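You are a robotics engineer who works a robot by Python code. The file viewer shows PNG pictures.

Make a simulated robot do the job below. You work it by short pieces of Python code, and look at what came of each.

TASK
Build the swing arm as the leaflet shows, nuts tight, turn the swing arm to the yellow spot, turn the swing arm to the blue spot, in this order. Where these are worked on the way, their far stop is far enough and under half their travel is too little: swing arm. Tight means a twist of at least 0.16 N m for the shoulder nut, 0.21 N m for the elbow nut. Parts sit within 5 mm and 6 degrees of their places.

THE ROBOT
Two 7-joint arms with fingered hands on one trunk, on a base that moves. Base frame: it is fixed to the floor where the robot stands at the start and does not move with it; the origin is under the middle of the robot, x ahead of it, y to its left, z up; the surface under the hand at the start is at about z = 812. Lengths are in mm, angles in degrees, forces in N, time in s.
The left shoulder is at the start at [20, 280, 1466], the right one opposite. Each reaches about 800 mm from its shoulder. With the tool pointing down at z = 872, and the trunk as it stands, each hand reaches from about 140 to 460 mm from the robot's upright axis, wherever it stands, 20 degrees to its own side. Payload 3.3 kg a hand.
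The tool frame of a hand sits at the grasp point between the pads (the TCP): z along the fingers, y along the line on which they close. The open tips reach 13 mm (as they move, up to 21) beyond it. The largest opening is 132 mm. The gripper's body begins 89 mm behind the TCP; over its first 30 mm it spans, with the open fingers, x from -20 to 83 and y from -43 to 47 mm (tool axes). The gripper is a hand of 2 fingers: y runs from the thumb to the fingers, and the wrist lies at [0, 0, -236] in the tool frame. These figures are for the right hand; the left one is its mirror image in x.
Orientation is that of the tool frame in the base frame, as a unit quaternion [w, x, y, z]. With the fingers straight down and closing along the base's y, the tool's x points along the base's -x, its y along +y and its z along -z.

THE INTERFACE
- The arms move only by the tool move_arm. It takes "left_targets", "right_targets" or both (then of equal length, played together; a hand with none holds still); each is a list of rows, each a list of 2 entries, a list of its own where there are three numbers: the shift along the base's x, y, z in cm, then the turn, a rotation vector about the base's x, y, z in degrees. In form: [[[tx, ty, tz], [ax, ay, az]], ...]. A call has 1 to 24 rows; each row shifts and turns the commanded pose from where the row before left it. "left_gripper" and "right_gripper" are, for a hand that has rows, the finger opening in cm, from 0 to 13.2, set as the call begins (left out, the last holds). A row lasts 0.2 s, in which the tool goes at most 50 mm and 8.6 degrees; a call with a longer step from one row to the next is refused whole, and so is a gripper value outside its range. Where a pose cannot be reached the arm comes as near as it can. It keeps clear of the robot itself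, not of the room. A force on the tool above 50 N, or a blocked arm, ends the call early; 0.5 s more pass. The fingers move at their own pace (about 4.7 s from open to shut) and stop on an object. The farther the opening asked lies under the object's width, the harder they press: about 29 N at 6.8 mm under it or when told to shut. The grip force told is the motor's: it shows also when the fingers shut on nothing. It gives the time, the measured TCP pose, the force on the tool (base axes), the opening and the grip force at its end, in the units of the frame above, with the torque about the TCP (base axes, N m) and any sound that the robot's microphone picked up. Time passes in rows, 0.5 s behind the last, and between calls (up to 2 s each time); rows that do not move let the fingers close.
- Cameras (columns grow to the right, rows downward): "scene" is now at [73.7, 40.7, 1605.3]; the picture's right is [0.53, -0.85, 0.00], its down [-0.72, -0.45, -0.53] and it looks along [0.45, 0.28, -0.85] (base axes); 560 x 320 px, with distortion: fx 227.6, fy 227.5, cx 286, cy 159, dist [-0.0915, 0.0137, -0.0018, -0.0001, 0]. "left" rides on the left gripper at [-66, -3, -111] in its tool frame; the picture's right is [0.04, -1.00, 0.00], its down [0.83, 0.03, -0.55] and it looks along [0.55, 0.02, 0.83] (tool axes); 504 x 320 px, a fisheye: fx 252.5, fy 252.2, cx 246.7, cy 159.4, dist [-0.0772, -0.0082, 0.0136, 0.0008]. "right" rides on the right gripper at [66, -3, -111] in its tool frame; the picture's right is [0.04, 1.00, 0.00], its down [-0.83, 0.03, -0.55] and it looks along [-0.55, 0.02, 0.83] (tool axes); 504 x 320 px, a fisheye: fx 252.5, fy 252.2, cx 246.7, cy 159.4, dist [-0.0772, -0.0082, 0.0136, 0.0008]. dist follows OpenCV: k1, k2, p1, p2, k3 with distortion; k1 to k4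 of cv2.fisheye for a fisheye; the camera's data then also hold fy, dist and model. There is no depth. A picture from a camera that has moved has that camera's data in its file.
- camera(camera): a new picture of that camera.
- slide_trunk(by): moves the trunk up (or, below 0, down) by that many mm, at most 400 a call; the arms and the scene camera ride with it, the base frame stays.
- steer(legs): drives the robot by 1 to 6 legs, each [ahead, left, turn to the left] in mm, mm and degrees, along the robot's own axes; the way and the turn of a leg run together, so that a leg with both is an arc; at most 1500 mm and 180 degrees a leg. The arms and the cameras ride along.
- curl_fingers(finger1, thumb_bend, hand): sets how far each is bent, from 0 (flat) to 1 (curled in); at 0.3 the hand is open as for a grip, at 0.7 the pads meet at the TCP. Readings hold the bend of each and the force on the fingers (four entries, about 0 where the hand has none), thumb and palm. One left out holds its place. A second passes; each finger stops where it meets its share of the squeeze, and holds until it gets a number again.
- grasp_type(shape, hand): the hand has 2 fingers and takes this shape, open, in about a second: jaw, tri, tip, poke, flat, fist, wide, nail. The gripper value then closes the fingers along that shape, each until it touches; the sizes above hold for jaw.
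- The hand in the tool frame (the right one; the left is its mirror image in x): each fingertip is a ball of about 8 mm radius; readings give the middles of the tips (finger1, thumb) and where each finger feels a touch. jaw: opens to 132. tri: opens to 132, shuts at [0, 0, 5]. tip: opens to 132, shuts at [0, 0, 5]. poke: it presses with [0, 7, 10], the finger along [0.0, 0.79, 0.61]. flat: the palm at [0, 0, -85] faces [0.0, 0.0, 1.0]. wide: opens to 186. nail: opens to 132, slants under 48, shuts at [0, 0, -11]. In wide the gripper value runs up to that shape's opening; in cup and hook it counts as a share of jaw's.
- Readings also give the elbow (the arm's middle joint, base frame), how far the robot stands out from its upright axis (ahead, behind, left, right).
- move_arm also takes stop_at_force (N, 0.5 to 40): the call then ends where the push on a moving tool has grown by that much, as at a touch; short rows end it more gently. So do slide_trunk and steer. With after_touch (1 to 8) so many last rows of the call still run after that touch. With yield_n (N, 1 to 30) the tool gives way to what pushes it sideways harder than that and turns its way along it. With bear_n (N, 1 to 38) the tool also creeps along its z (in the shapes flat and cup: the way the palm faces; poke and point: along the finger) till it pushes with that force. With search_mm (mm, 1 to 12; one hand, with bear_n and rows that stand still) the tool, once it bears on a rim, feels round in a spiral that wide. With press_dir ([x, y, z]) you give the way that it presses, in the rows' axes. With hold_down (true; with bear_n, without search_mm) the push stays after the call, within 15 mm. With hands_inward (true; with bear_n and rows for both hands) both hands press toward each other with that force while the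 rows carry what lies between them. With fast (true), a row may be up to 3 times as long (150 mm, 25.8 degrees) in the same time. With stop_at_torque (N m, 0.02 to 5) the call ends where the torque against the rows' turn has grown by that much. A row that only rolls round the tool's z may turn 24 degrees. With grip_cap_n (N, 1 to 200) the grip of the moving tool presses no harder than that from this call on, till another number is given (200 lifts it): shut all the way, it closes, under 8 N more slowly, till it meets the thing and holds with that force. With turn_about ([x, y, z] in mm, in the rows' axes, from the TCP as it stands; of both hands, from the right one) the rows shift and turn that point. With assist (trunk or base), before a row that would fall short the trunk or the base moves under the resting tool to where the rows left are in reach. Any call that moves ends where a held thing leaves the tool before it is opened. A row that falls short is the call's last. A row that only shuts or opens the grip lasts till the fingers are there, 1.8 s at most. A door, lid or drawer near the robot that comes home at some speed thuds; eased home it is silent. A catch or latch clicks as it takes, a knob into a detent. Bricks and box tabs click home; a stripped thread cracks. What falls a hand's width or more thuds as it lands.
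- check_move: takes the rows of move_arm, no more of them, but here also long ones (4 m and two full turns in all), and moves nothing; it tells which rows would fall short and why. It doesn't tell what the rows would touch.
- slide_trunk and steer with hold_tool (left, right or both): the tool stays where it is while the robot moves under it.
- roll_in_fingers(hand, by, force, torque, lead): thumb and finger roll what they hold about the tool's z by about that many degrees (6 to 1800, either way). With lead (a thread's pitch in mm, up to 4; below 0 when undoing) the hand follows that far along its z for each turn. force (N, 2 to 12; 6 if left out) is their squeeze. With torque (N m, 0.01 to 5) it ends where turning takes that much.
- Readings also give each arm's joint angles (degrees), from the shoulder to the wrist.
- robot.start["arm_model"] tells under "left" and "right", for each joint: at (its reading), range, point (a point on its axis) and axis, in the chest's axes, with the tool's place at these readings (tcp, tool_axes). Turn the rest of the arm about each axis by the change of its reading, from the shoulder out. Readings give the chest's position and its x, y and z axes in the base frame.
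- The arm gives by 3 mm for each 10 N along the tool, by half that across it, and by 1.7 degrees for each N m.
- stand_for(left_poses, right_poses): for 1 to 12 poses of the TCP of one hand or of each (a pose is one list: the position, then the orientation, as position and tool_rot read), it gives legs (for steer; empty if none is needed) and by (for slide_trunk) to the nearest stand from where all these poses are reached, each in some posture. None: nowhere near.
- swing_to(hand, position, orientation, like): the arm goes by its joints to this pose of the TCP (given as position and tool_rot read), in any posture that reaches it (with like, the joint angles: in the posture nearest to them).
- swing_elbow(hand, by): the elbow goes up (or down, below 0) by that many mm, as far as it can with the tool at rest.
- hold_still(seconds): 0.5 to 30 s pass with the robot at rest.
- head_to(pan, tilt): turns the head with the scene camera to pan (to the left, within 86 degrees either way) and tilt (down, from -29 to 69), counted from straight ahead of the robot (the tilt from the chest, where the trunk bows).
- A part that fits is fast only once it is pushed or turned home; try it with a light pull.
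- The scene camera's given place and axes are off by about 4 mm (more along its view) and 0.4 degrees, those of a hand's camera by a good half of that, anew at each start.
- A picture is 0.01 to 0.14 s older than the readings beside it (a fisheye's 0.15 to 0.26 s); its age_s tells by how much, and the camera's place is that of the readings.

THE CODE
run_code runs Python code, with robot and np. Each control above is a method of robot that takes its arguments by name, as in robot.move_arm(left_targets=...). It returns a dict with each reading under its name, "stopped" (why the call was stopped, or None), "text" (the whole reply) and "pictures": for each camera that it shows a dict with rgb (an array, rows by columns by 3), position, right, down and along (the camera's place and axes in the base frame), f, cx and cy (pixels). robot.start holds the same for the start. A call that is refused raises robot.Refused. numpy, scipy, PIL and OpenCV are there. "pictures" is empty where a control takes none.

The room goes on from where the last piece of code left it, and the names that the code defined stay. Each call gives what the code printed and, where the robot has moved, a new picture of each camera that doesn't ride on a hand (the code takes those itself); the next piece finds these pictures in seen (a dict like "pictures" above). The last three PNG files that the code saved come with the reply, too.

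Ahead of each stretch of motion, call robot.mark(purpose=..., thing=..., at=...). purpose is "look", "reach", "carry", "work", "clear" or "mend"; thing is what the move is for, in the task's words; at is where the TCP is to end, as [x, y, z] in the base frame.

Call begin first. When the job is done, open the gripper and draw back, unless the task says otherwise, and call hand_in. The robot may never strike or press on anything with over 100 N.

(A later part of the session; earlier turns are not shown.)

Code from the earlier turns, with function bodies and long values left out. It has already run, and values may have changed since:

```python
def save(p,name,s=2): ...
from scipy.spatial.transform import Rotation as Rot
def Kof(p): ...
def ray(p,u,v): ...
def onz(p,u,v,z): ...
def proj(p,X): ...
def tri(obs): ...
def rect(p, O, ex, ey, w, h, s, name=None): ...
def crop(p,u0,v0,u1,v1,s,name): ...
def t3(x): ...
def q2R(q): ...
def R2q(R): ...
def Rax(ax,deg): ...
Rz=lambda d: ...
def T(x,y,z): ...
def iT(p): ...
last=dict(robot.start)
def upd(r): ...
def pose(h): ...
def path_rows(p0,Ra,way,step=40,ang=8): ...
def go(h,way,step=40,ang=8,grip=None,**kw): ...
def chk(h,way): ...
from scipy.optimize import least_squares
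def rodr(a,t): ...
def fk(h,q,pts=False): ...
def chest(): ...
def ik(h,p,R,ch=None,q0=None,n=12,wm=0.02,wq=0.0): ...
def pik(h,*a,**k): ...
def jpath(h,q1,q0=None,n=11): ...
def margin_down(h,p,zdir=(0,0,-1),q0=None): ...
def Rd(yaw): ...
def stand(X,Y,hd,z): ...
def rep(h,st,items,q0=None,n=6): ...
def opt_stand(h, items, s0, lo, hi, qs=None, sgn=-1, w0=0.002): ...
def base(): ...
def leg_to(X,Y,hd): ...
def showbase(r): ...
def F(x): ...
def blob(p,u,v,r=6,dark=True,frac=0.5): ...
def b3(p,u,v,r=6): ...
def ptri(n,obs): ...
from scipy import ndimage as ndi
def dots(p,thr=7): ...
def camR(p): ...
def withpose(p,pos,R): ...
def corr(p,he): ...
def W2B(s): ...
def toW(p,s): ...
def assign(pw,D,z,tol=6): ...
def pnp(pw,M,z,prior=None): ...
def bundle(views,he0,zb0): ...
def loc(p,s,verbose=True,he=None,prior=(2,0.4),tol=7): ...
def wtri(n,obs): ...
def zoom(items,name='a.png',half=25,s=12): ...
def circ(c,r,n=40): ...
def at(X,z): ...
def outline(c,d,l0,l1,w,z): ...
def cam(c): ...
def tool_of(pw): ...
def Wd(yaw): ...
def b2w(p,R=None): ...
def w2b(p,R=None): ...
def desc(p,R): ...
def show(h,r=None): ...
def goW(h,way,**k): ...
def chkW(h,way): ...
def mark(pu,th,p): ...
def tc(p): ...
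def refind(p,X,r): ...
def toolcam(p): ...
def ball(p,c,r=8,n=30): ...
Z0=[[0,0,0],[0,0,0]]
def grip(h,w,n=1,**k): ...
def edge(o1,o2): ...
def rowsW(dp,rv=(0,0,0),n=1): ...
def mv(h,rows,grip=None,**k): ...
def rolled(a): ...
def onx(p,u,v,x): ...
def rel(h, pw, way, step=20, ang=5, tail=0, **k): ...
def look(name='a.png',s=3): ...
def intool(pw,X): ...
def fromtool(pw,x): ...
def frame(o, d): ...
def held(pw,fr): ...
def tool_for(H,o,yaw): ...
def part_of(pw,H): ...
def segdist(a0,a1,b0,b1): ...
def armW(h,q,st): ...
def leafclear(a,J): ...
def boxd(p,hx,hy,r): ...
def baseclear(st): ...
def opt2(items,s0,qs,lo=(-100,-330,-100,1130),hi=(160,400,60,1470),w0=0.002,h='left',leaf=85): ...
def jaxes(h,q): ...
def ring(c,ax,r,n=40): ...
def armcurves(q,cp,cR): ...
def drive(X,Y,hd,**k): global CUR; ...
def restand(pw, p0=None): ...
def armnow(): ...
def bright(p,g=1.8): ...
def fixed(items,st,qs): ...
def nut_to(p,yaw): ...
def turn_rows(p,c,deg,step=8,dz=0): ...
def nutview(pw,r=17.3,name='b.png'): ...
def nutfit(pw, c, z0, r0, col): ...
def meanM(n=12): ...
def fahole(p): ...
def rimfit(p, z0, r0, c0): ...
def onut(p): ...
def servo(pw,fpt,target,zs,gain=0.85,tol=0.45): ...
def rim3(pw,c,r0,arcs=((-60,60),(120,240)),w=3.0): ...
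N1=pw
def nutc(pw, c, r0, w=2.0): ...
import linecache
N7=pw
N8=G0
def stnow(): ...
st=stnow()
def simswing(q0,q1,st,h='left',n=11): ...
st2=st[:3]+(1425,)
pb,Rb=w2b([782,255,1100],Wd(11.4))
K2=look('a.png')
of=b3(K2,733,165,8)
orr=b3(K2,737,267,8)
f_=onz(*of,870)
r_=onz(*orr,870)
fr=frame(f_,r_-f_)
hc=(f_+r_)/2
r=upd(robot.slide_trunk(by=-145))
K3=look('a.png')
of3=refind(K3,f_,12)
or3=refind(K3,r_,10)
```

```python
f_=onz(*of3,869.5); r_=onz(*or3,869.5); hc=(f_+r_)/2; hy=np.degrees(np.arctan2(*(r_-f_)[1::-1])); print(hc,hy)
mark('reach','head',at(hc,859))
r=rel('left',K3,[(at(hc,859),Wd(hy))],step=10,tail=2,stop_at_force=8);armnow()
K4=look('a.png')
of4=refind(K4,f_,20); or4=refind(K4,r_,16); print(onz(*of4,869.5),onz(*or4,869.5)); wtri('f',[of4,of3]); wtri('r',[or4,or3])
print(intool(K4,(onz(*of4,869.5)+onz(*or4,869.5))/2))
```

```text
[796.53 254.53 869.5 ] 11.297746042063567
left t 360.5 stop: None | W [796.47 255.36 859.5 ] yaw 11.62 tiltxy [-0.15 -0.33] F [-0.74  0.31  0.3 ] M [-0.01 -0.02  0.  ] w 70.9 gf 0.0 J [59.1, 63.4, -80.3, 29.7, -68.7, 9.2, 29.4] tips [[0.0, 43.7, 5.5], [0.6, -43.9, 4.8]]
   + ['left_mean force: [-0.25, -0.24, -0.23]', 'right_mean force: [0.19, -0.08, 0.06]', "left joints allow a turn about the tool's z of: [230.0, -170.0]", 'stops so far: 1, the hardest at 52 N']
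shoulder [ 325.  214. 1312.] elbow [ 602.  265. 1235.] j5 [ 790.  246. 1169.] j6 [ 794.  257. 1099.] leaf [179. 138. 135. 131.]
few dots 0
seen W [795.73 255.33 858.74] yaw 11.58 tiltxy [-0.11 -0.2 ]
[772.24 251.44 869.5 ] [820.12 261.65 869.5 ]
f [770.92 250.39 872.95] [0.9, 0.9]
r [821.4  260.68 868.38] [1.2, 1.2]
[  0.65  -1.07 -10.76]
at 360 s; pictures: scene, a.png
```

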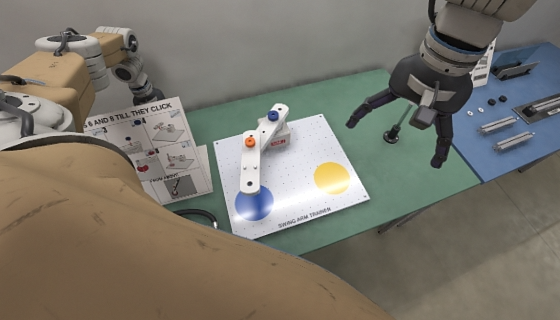

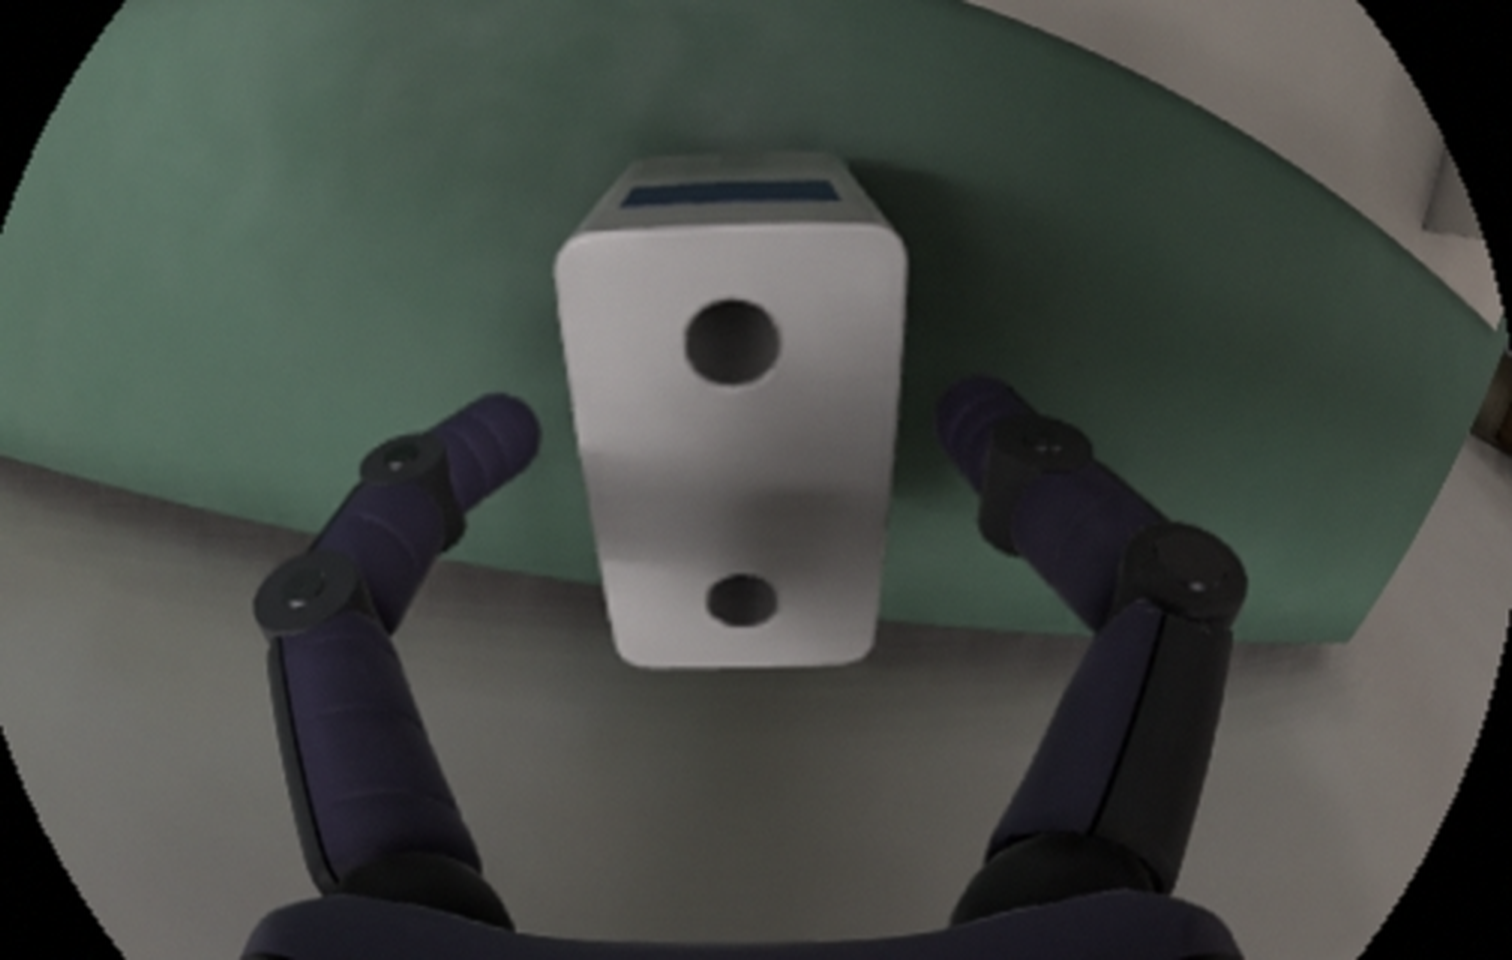

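```python
def edgepts(p,X,Nn,w=2.5,sg=2.0):
    im=p['rgb'].astype(np.float32); out=[]; tt=np.linspace(-w,w,41)
    for x,n in zip(X,Nn):
        q=proj(p,x+tt[:,None]*n); v=np.stack([ndi.map_coordinates(im[...,k],[q[:,1],q[:,0]],order=1) for k in range(3)],1)
        dv=np.linalg.norm(np.gradient(ndi.gaussian_filter1d(v,sg,axis=0,mode='nearest'),axis=0),axis=1); i=np.argmax(dv)
        ww=np.clip(dv-0.6*dv[i],0,None); lab,_=ndi.label(ww>0); ww[lab!=lab[i]]=0
        out.append(np.r_[(q*ww[:,None]).sum(0)/max(ww.sum(),1e-9),dv[i]])
    return np.array(out)
def ring_(c,r,n=24,a0=0,a1=360):
    a=np.radians(np.linspace(a0,a1,n,endpoint=False)); Nn=np.c_[np.cos(a),np.sin(a),0*a]; return np.array(c)+r*Nn,Nn
def seg_(a,b,nv,n=12):
    return np.linspace(a,b,n),np.tile(np.array(nv,float),(n,1))
def cat_(L_): return np.vstack([a for a,b in L_]),np.vstack([b for a,b in L_])
def headmodel(d):
    hw,xf,xr,rf,rr_=d
    return cat_([ring_([0,0,0],rf),ring_([50,0,0],rr_),seg_([-12,hw,0],[62,hw,0],[0,1,0],16),seg_([-12,-hw,0],[62,-hw,0],[0,-1,0],16),seg_([xf,-18,0],[xf,18,0],[-1,0,0]),seg_([xr,-18,0],[xr,18,0],[1,0,0])])
def fitmodel(p,model,o,R,d,free_d=False,level=False,w=2.5,its=3,prior=None):
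    o=np.array(o,float); d=np.array(d,float)
    for it in range(its):
        X,Nn=model(d); E_=edgepts(p,o+X@R.T,Nn@R.T,w if it==0 else min(w,1.8))
        def un(v): return o+v[:3],Rot.from_rotvec(np.radians(v[3:6]*([0,0,1] if level else [1,1,1]))).as_matrix()@R,(d+v[6:] if free_d else d)
        def f(v):
            o2,R2_,d2=un(v); X,Nn=model(d2); a=proj(p,o2+X@R2_.T); 
            T_=np.cross(Nn,[0,0,1.]); T_[np.linalg.norm(T_,axis=1)<0.1]=[0,1,0]
            t=proj(p,o2+(X+0.1*T_)@R2_.T)-a; t/=np.linalg.norm(t,axis=1)[:,None]; e=E_[:,:2]-a
            return np.r_[e[:,0]*t[:,1]-e[:,1]*t[:,0],v*1e-3]
        r=least_squares(f,np.zeros(6+(len(d) if free_d else 0)),loss='soft_l1',f_scale=0.25); o,R,d=un(r.x)
    sd=np.sqrt(np.diag(np.linalg.inv(r.jac.T@r.jac)))*np.std(r.fun)
    print('fit o',o.round(2),'rpy',Rot.from_matrix(R).as_euler('xyz',degrees=True).round(2),'d',d.round(2),'rms %.2f'%np.std(r.fun),'sd',sd[:6].round(2))
    return o,R,d
o_,R_,HD=fitmodel(K4,headmodel,[771.5,251,869.5],Rz(11.5),[25,-19,68.5,6.2,5.8],True,True)
fitmodel(K4,headmodel,o_,R_,HD)
fitmodel(K3,headmodel,[772,249.6,869.5],Rz(11.3),HD,True,True)
fitmodel(K3,headmodel,[772,249.6,869.5],Rz(11.3),HD)
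HH0=held(K4,(o_,R_))
r=mv('left',[Z0]*4,grip=3.8,grip_cap_n=22)
K5=look('a.png'); o_,R_,_=fitmodel(K5,headmodel,*part_of(K5,HH0),HD); HH=held(K5,(o_,R_)); print(HH0[0],HH[0])
```

```text
fit o [771.82 251.39 870.79] rpy [ 0.    0.   11.25] d [ 24.79 -17.89  67.72   6.83   6.47] rms 0.20 sd [  0.07   0.02   0.11 196.22 196.22   0.04]
fit o [771.83 251.35 870.79] rpy [ 0.54 -0.01 11.27] d [ 24.79 -17.89  67.72   6.83   6.47] rms 0.19 sd [0.04 0.03 0.1  0.19 0.08 0.04]
fit o [772.35 249.81 869.35] rpy [ 0.    0.   11.18] d [ 24.93 -17.87  67.97   6.84   6.54] rms 0.15 sd [  0.07   0.02   0.15 153.88 153.88   0.04]
fit o [772.2  249.76 869.97] rpy [ 0.57  0.19 11.19] d [ 24.79 -17.89  67.72   6.83   6.47] rms 0.18 sd [0.05 0.03 0.16 0.32 0.14 0.04]
left t 362.1 stop: None | W [796.55 254.78 859.3 ] yaw 11.62 tiltxy [-0.15 -0.33] F [-0.47 -0.34 -0.1 ] M [-0.01  0.    0.01] w 45.3 gf 21.9 J [59.2, 63.3, -80.3, 29.6, -68.7, 9.2, 29.3] tips [[0.1, 30.1, 4.9], [-0.2, -29.3, 3.8]]
   + ['left_mean force: [-0.2, 0.0, -0.11]', 'left_touch: [[-0.1, 25.7, 4.9], [0.6, -24.1, 3.6]]', 'right_mean force: [0.02, -0.08, -0.11]', "left joints allow a turn about the tool's z of: [230.0, -170.0]", 'stops so far: 1, the hardest at 52 N']
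few dots 0
seen W [795.85 254.79 858.5 ] yaw 11.53 tiltxy [-0.14 -0.25]
fit o [772.74 249.73 871.54] rpy [ 0.01  0.58 11.48] d [ 24.79 -17.89  67.72   6.83   6.47] rms 0.25 sd [0.06 0.03 0.13 0.25 0.11 0.05]
[ 24.22  -0.8  -12.05] [ 23.78   0.35 -12.8 ]
at 362 s; pictures: scene, a.png
```

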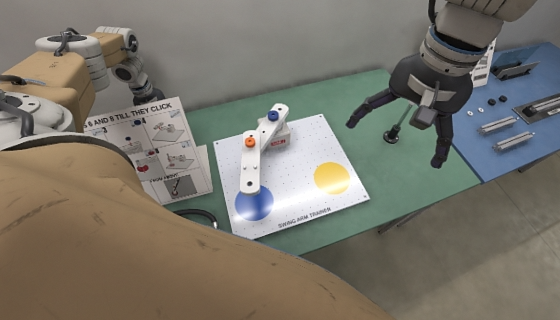

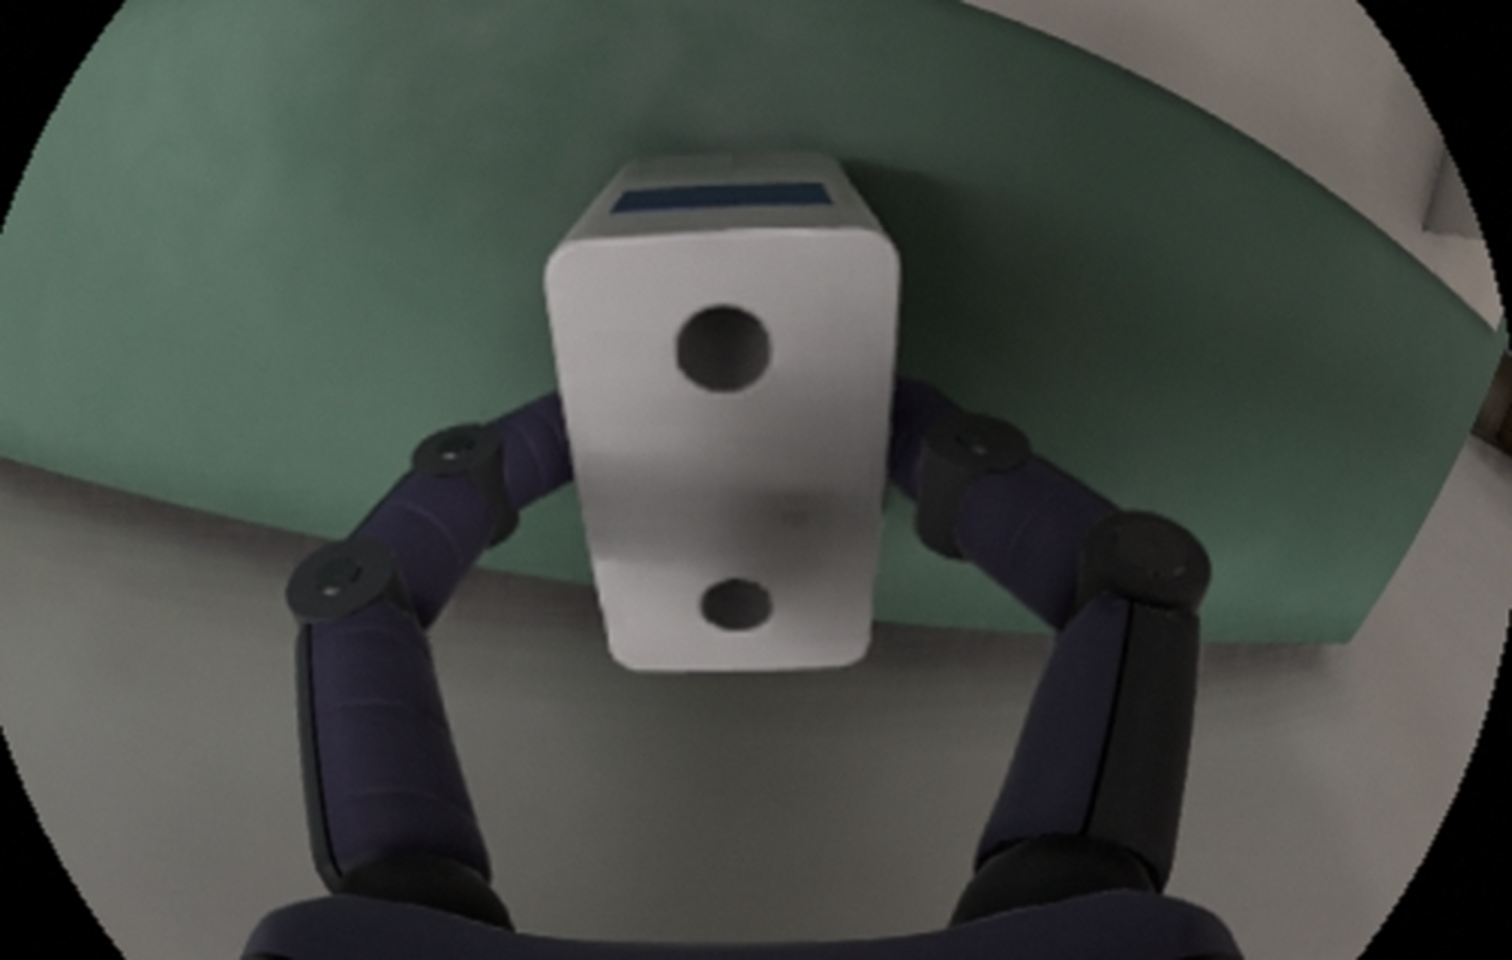

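```python
mark('carry','head',[459,19,997])
r=mv('left',rowsW([0,0,45],n=5))
K6=look('a.png'); o_,R_,_=fitmodel(K6,headmodel,*part_of(K6,HH),HD); HH=held(K6,(o_,R_)); print(HH[0])
if not r['stopped']:
    r=upd(robot.slide_trunk(by=158)); show('left',r);armnow()
    w=[([770,120,1058],Wd(5)),([730,60,1055],Wd(0)),([670,25,1050],Wd(-6)),([535,10,1045],Wd(-16))]
    chkW('left',w+[([459,19,1025],Wd(-16)),([459,19,990],Wd(-16))])
    K7=look('a.png'); o_,R_,_=fitmodel(K7,headmodel,*part_of(K7,HH),HD); HH=held(K7,(o_,R_)); print(HH[0])
```

```text
left t 364.0 stop: None | W [797.4  255.51 902.9 ] yaw 11.62 tiltxy [-0.15 -0.33] F [-0.09  0.04 -0.3 ] M [-0.03  0.   -0.02] w 45.3 gf 21.3 J [63.5, 70.4, -76.1, 41.1, -75.7, 3.1, 32.5] tips [[0.1, 30.1, 4.9], [-0.2, -29.3, 3.8]]
   + ['left_touch: [[0.3, 26.5, 5.2], [0.4, -23.0, 3.9]]', "left joints allow a turn about the tool's z of: [230.0, -150.0]", 'stops so far: 1, the hardest at 52 N']
few dots 0
seen W [795.61 253.53 904.47] yaw 11.50 tiltxy [-0.17 -0.25]
fit o [772.58 248.51 917.54] rpy [-0.08  0.77 11.42] d [ 24.79 -17.89  67.72   6.83   6.47] rms 0.18 sd [0.04 0.02 0.09 0.18 0.08 0.04]
[ 23.74   0.38 -12.75]
left t 366.6 stop: None | W [ 797.66  255.62 1060.2 ] yaw 11.62 tiltxy [-0.26 -0.32] F [ 0.97 -0.52 -0.5 ] M [ 0.02 -0.01 -0.01] w 45.3 gf 22.6 J [56.4, 68.0, -58.3, 34.9, -80.1, -6.6, 25.4] tips [[0.1, 30.1, 4.9], [-0.2, -29.3, 3.8]]
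   + ['left_touch: [[0.0, 25.4, 5.1], [0.4, -24.5, 4.4]]', 'stops so far: 1, the hardest at 52 N']
shoulder [ 324.  215. 1469.] elbow [ 601.  288. 1408.] j5 [ 796.  265. 1371.] j6 [ 794.  257. 1301.] leaf [347. 324. 268. 154.]
every row is in reach
left fingertips at the last pose, as now bent (base frame): [[423.0, 162.0, 986.0], [416.0, 221.0, 987.0]]
few dots 0
seen W [ 797.48  255.04 1060.21] yaw 11.50 tiltxy [-0.16 -0.13]
fit o [ 774.43  250.02 1073.11] rpy [-0.24  0.62 11.36] d [ 24.79 -17.89  67.72   6.83   6.47] rms 0.19 sd [0.04 0.02 0.1  0.19 0.09 0.04]
[ 23.73   0.44 -12.65]
at 367 s; pictures: scene, a.png
```

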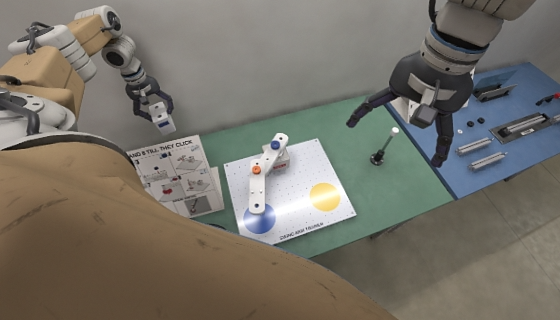

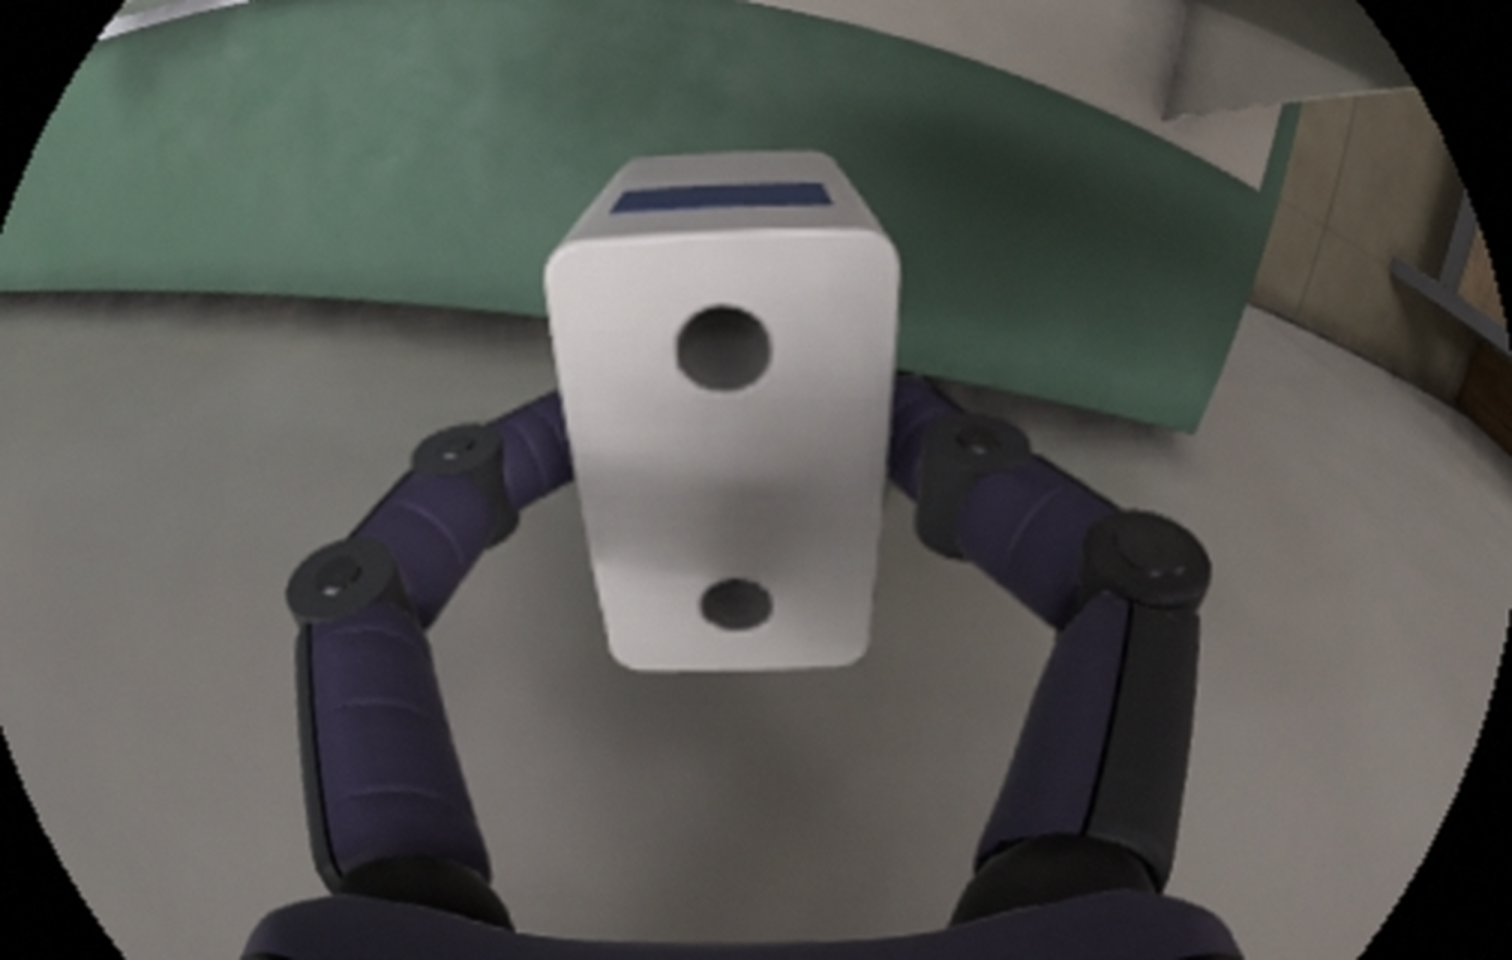

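```python
r=goW('left',w,step=22,ang=5);r=mv('left',[Z0]);armnow()
K8=look('b.png'); o_,R_,_=fitmodel(K8,headmodel,*part_of(K8,HH),HD); print(held(K8,(o_,R_))[0]); restand(K8)
r=rel('left',K8,[([487,12,1030],Wd(-16))],step=15,tail=2)
K9=look('a.png'); o_,R_,_=fitmodel(K9,headmodel,*part_of(K9,HH),HD); print(held(K9,(o_,R_))[0])
```

```text
left t 372.0 stop: None | W [ 533.54    7.51 1047.1 ] yaw -16.28 tiltxy [-0.08 -0.22] F [ 0.09 -0.04 -0.4 ] M [0.02 0.01 0.  ] w 45.2 gf 22.3 J [79.7, 48.3, -105.0, 112.2, -71.2, -15.1, 97.0] tips [[0.1, 30.1, 4.9], [-0.2, -29.3, 3.8]]
   + ['left_touch: [[-0.4, 26.3, 4.8], [-0.4, -23.6, 4.0]]', "left joints allow a turn about the tool's z of: [270.0, -80.0]", 'stops so far: 1, the hardest at 52 N']
left t 372.3 stop: None | W [ 533.71    7.66 1047.1 ] yaw -16.28 tiltxy [-0.08 -0.22] F [-0.47  0.42 -1.3 ] M [-0.01  0.05  0.02] w 45.2 gf 21.7 J [79.7, 48.3, -105.0, 112.2, -71.2, -15.1, 97.0] tips [[0.1, 30.1, 4.9], [-0.2, -29.3, 3.8]]
   + ['left_mean force: [-0.06, 0.13, -0.75]', 'left_touch: [[-0.3, 26.3, 5.6], [0.0, -23.9, 4.1]]', 'right_mean force: [0.02, 0.03, -0.65]', "left joints allow a turn about the tool's z of: [270.0, -80.0]", 'stops so far: 1, the hardest at 52 N']
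shoulder [ 322.  214. 1469.] elbow [ 609.  177. 1424.] j5 [ 545.   -0. 1355.] j6 [ 529.    7. 1287.] leaf [361. 334. 287. 196.]
dots 95 rms 0.11 dpos [ 2.59 -0.86 -0.2 ] drotW [-0.01  0.17 -0.04] sd [0.25 0.28 0.17 0.05 0.04 0.02]
seen W [ 535.65    5.2  1046.21] yaw -16.30 tiltxy [-0.04 -0.13]
fit o [ 512.88   11.54 1059.26] rpy [  0.07   0.52 -16.43] d [ 24.79 -17.89  67.72   6.83   6.47] rms 0.50 sd [0.12 0.07 0.26 0.51 0.24 0.1 ]
[ 23.75   0.34 -12.83]
ST 5 [ 0.84 -1.65  0.16]
left t 373.6 stop: None | W [ 486.7    13.99 1029.1 ] yaw -16.30 tiltxy [ 0.07 -0.15] F [ 0.13  0.05 -0.9 ] M [-0.   -0.01 -0.01] w 45.2 gf 21.9 J [75.3, 44.5, -106.0, 119.0, -71.5, -22.1, 107.1] tips [[0.1, 30.1, 4.9], [-0.2, -29.3, 3.8]]
   + ['left_mean force: [-0.36, 0.21, -0.82]', 'left_touch: [[-1.0, 25.4, 5.0], [-0.2, -24.0, 4.3]]', 'right_mean force: [-0.23, 0.43, 0.0]', "left joints allow a turn about the tool's z of: [280.0, -60.0]", 'stops so far: 1, the hardest at 52 N']
dots 76 rms 0.12 dpos [ 0.55  1.72 -0.4 ] drotW [0.04 0.15 0.1 ] sd [0.24 0.31 0.17 0.05 0.04 0.02]
seen W [ 486.73   15.17 1029.43] yaw -16.27 tiltxy [ 0.08 -0.1 ]
fit o [ 464.07   21.43 1042.26] rpy [  0.2    0.4  -16.37] d [ 24.79 -17.89  67.72   6.83   6.47] rms 0.38 sd [0.09 0.06 0.2  0.42 0.18 0.08]
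[ 23.6    0.33 -12.67]
at 374 s; pictures: scene, b.png, a.png
```

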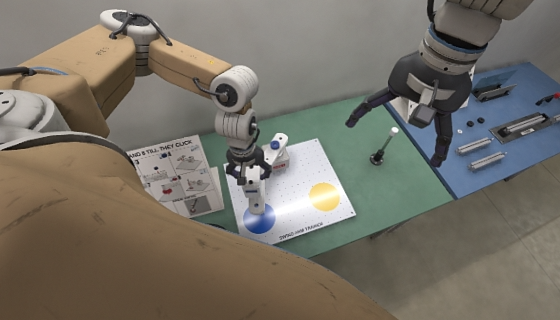

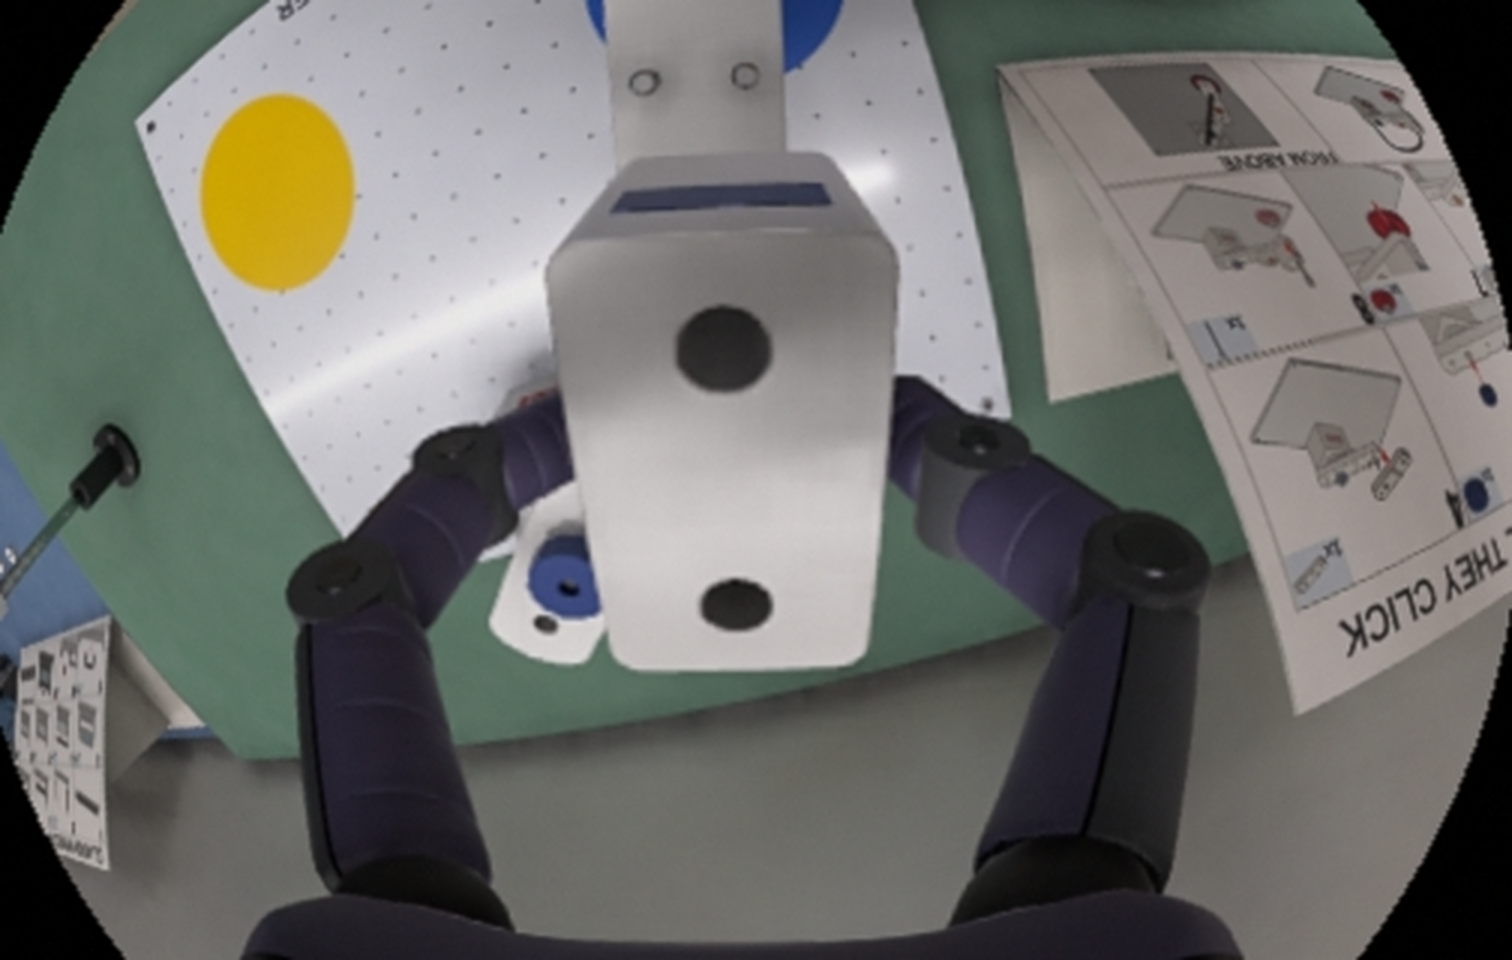

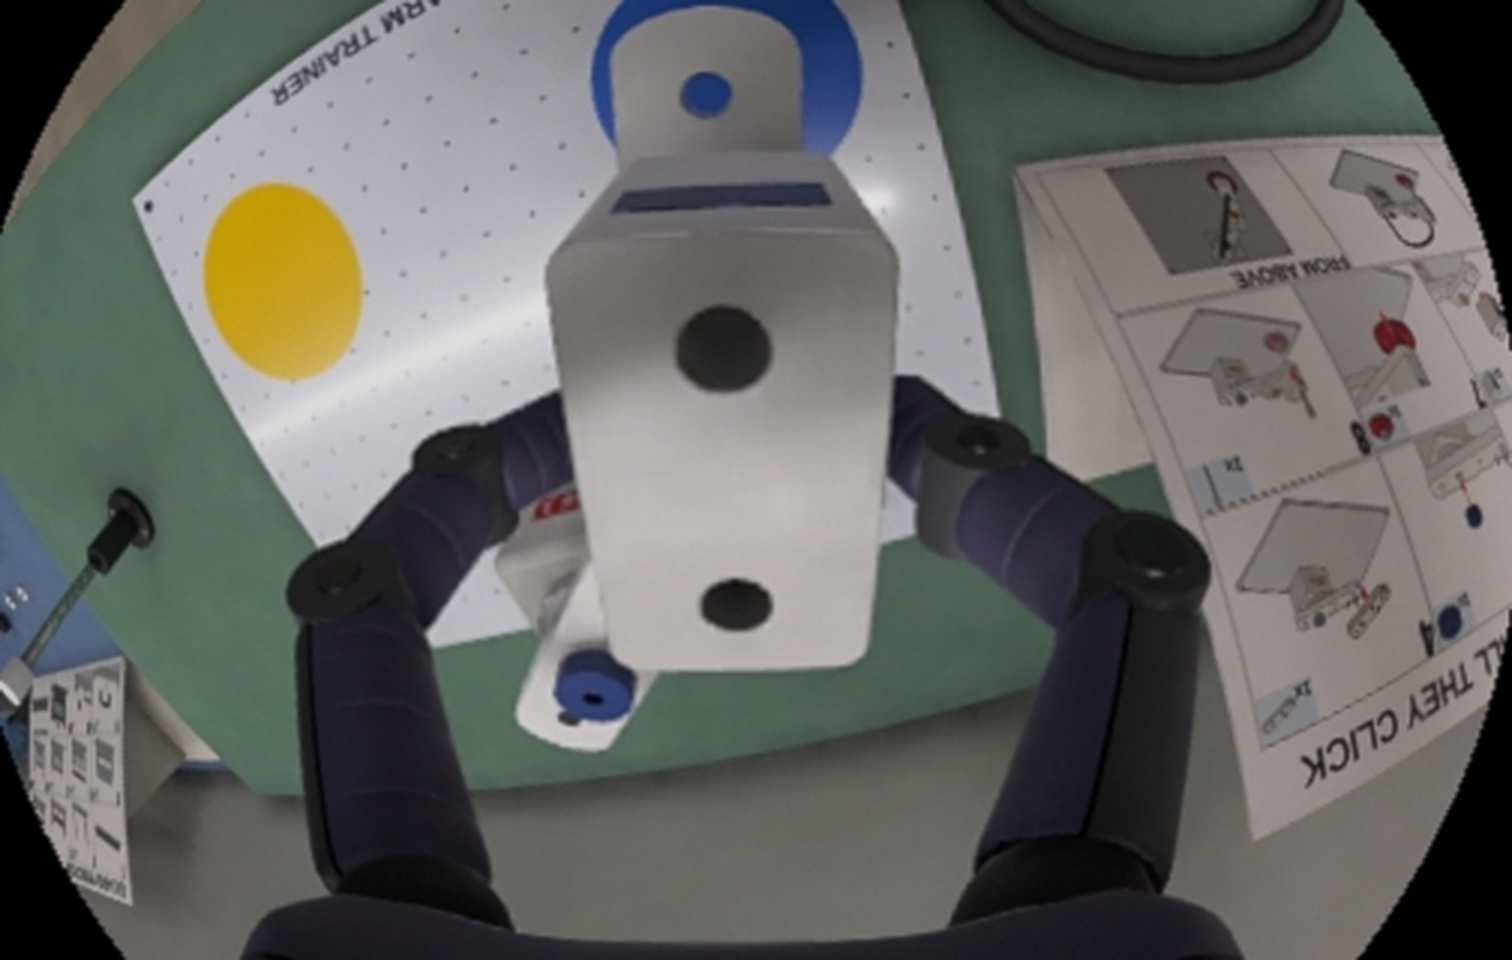

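```python
def circfit(p,c,r0,w=2.0,a0=0,a1=360,n=32):
    c=np.array(c,float)
    for it in range(2):
        X,Nn=ring_(c,r0,n,a0,a1); E_=edgepts(p,X,Nn,w); P_=np.array([onz(p,u,v,c[2])[:2] for u,v,_ in E_])
        r=least_squares(lambda x:np.linalg.norm(P_-x[:2],axis=1)-x[2],[c[0],c[1],r0],loss='soft_l1',f_scale=0.2); c[:2]=r.x[:2]; r0=r.x[2]
    return c,round(r0,2),round(np.std(r.fun),2)
Q=circfit(K9,onz(K9,t3(706),t3(95),939),7); print(Q)
pa=wtri('pegR',[(K8,t3(642.5),t3(82.5)),(N8,t3(515),t3(96)),(N7,t3(433),t3(133.5))])
pb_=wtri('pegL',[(K8,t3(745.5),t3(75.5)),(N8,t3(617.5),t3(30)),(N7,t3(568),t3(38))])
print(np.linalg.norm(pa-pb_),(pa+pb_)/2,np.linalg.norm(((pa+pb_)/2-Q[0])[:2]),np.degrees(np.arctan2(*((pa+pb_)/2-Q[0])[1::-1])),np.degrees(np.arctan2(*(pb_-pa)[1::-1]))-90)
print(nutc(N8,[549.5,-7.5,957.5],14.15),nutc(N7,[549.5,-7.5,957.5],14.15))
zoom([(K8,231,27,[circ(pa,3),circ(pb_,3),circ(at(pa,939),4),circ(at(pb_,939),4)]),(K9,235,31,[circ(Q[0],Q[1])])],'a.png',30,12)
BLUE=circfit(K9,[437,24,812],55,4,-150,-60);print(BLUE)
print(circfit(N1,[437,24,812],55,4,10,170),circfit(K8,[437,-226,812],55,4),circfit(N8,[437,-226,812],55,4),circfit(N1,[437,-226,812],55,4))
```

```text
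(array([433.69,  24.3 , 939.  ]), np.float64(6.69), np.float64(0.17))
pegR [473.37  -1.17 947.2 ] [0.0, 0.2, 0.2]
pegL [481.02  25.8  948.42] [0.2, 0.2, 0.1]
28.059500340117832 [477.19  12.32 947.81] 45.12224426180982 -15.40688772757994 -15.842254734030817
(array([549.37,  -7.69, 957.14]), np.float64(0.17)) (array([549.5 ,  -7.56, 957.08]), np.float64(0.51))
(array([436.36,  28.81, 812.  ]), np.float64(60.16), np.float64(0.98))
(array([435.21,  26.87, 812.  ]), np.float64(58.06), np.float64(0.35)) (array([ 435.37, -228.61,  812.  ]), np.float64(57.57), np.float64(0.25)) (array([ 435.27, -228.6 ,  812.  ]), np.float64(57.45), np.float64(0.19)) (array([ 435.22, -228.48,  812.  ]), np.float64(57.46), np.float64(0.31))
at 374 s; pictures: a.png
```

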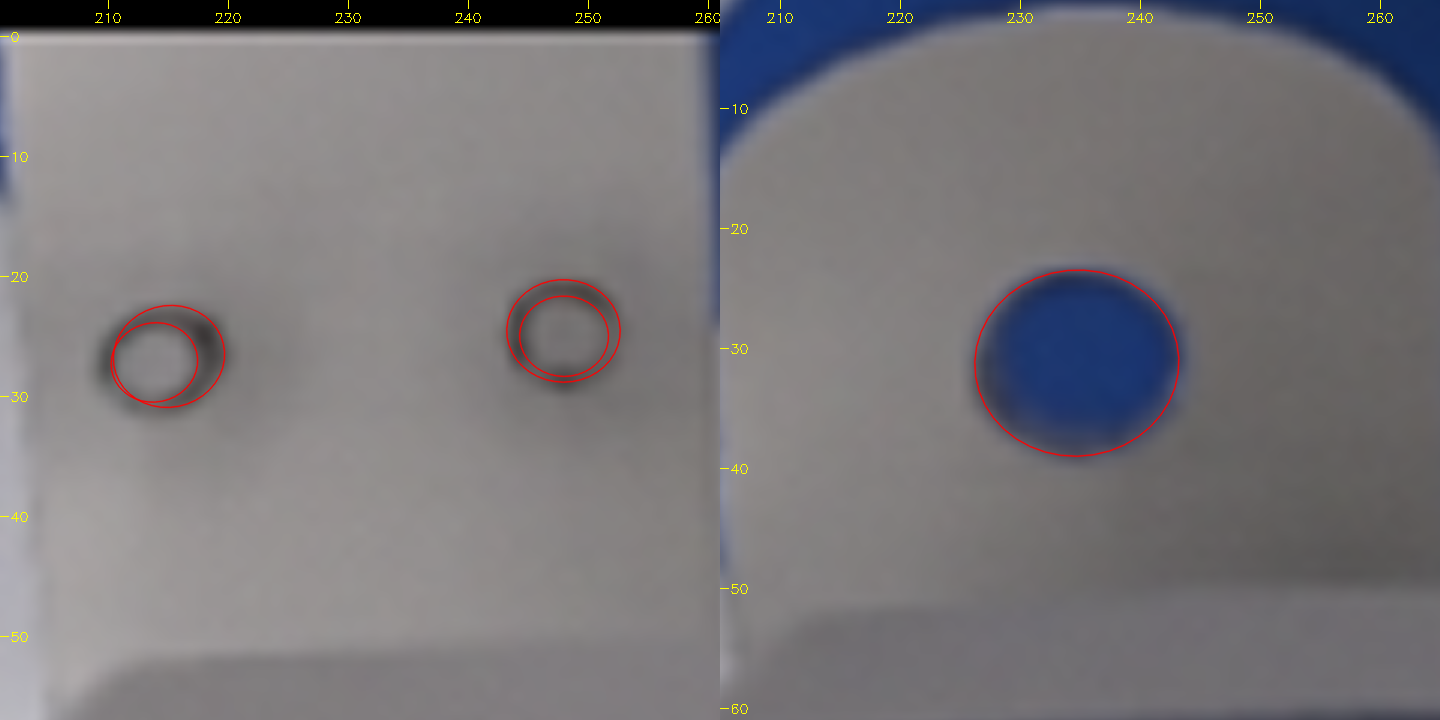

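```python
o_,R_,_=fitmodel(K7,headmodel,*part_of(K7,HH),HD); R_=R_@Rot.from_euler('x',-0.55,degrees=True).as_matrix(); HH=held(K7,(o_,R_))
QU=np.array([433.7,24.3,0]); FAY=-15.45; PEG=np.array([477.2,12.3,0]); EL=np.array([549.4,-7.65,0])
def hpeg(pw): o,R=part_of(pw,HH); return o+R@[45,0,-70]
def hdesc(pw): o,R=part_of(pw,HH); print('head',o.round(2),Rot.from_matrix(R).as_euler('xyz',degrees=True).round(2),'peg err',(hpeg(pw)-PEG).round(2))
r=rel('left',K9,[tool_for(HH,at(QU,1031),FAY)],step=10,tail=2)
K10=look('a.png'); hdesc(K10)
K11=servo(K10,hpeg,PEG,[956,953,951.5,951],tol=0.35); hdesc(K11)
```

```text
fit o [ 774.43  250.02 1073.11] rpy [-0.24  0.62 11.36] d [ 24.79 -17.89  67.72   6.83   6.47] rms 0.19 sd [0.04 0.02 0.1  0.19 0.09 0.04]
left t 374.9 stop: None | W [ 456.47   15.94 1017.2 ] yaw -15.16 tiltxy [0.59 0.65] F [ 0.09 -0.04 -1.5 ] M [ 0.01 -0.   -0.02] w 45.2 gf 22.0 J [74.9, 38.5, -110.3, 121.2, -71.1, -25.5, 116.5] tips [[0.1, 30.1, 4.9], [-0.2, -29.3, 3.8]]
   + ['left_mean force: [-0.31, 0.24, -0.48]', 'left_touch: [[0.5, 25.9, 5.8], [0.2, -24.5, 4.0]]', 'right_mean force: [-0.01, -0.24, 0.17]', "left joints allow a turn about the tool's z of: [290.0, -50.0]", 'stops so far: 1, the hardest at 52 N']
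dots 70 rms 0.11 dpos [-0.77  1.65 -0.08] drotW [-0.09  0.02  0.09] sd [0.25 0.29 0.17 0.05 0.04 0.02]
seen W [ 455.93   17.89 1018.67] yaw -15.22 tiltxy [0.77 0.65]
head [ 432.87   23.6  1031.26] [  0.14  -0.13 -15.35] peg err [ -0.74  -0.49 961.36]
  -> [477.76  12.39 955.42] F [-0.2, 0.0, -1.2]
  -> [478.21  12.74 953.4 ] F [-0.5, 0.2, -1.2]
  -> [476.94  12.4  951.  ] F [0.9, 0.0, -0.9]
head [ 433.4    24.17 1020.94] [  0.15  -0.08 -15.35] peg err [ -0.26   0.1  951.  ]
at 377 s; pictures: scene, a.png
```

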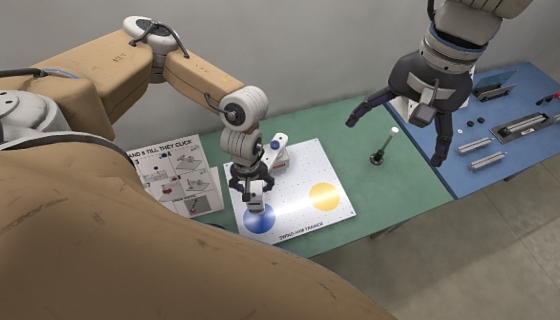

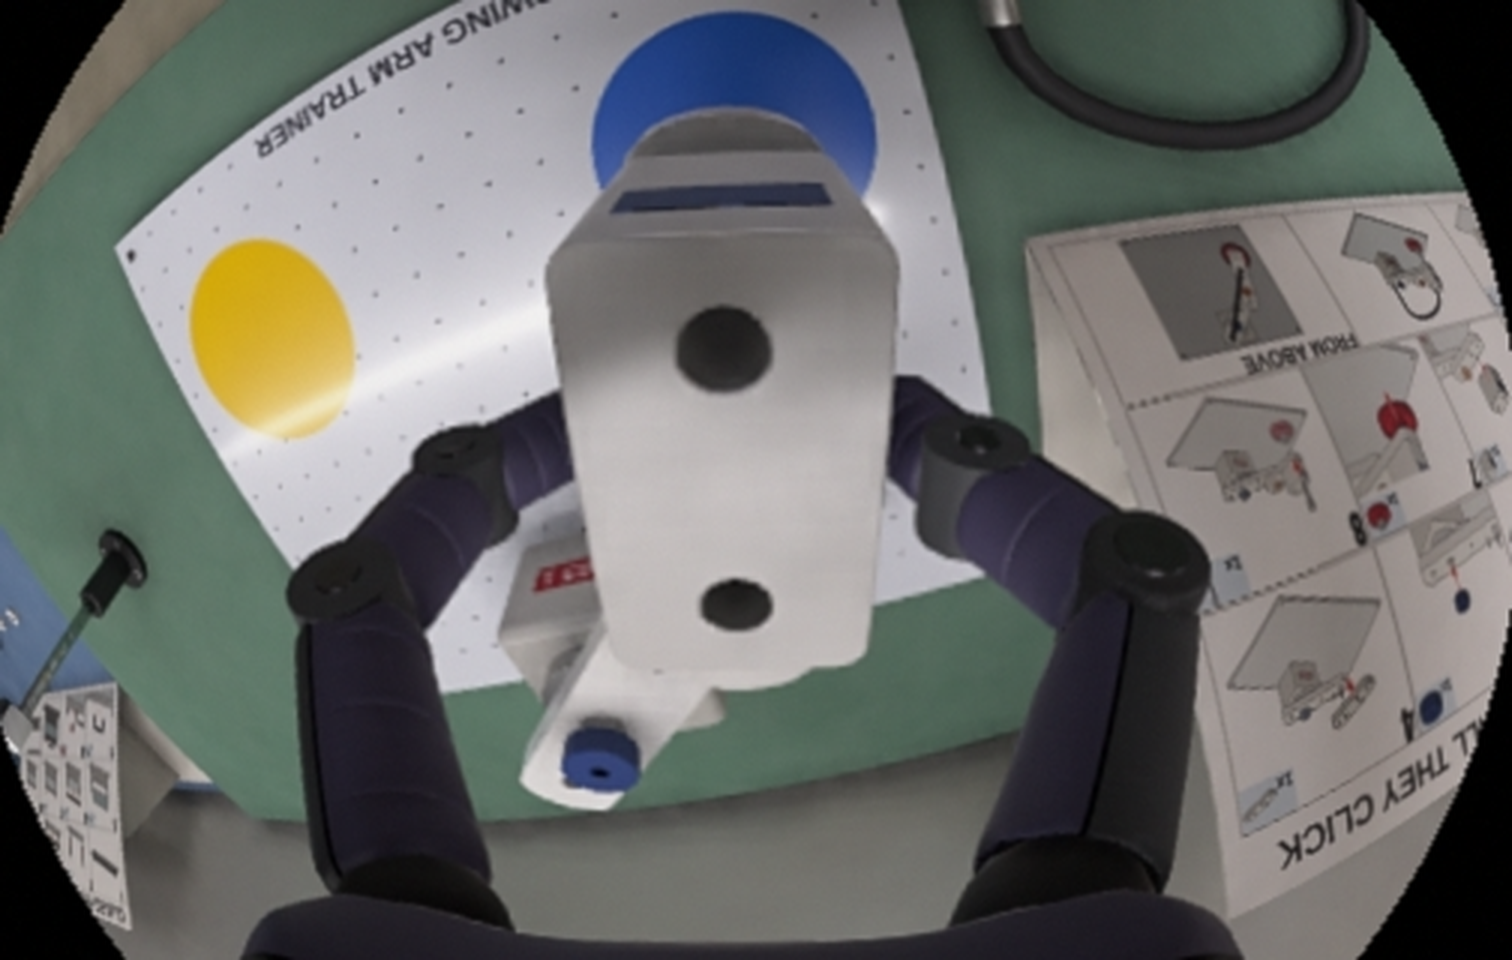

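```python
r=mv('left',rowsW([0,0,-13],n=10)+[Z0],stop_at_force=3)
K12=look('a.png'); hdesc(K12); _=fitmodel(K12,headmodel,*part_of(K12,HH),HD)
```

```text
left t 379.4 stop: None | W [455.99  17.12 997.1 ] yaw -15.28 tiltxy [0.73 0.72] F [0.16 0.37 1.  ] M [-0.   -0.03  0.01] w 45.3 gf 22.2 J [71.7, 37.9, -110.8, 117.1, -68.2, -27.5, 112.6] tips [[0.1, 30.1, 4.9], [-0.2, -29.3, 3.8]]
   + ['left_touch: [[0.6, 24.9, 4.1], [-0.3, -23.9, 3.6]]', "left joints allow a turn about the tool's z of: [290.0, -60.0]", 'stops so far: 1, the hardest at 52 N']
dots 72 rms 0.11 dpos [ 1.02  1.55 -0.53] drotW [0.06 0.09 0.18] sd [0.2  0.25 0.14 0.04 0.03 0.02]
seen W [455.99  17.56 996.93] yaw -15.24 tiltxy [0.63 0.73]
head [ 432.96   23.27 1009.58] [  0.18   0.02 -15.37] peg err [ -0.82  -0.74 939.56]
fit o [ 433.15   23.31 1009.58] rpy [  0.51  -0.18 -15.37] d [ 24.79 -17.89  67.72   6.83   6.47] rms 0.62 sd [0.17 0.09 0.35 0.78 0.29 0.14]
at 379 s; pictures: scene, a.png
```

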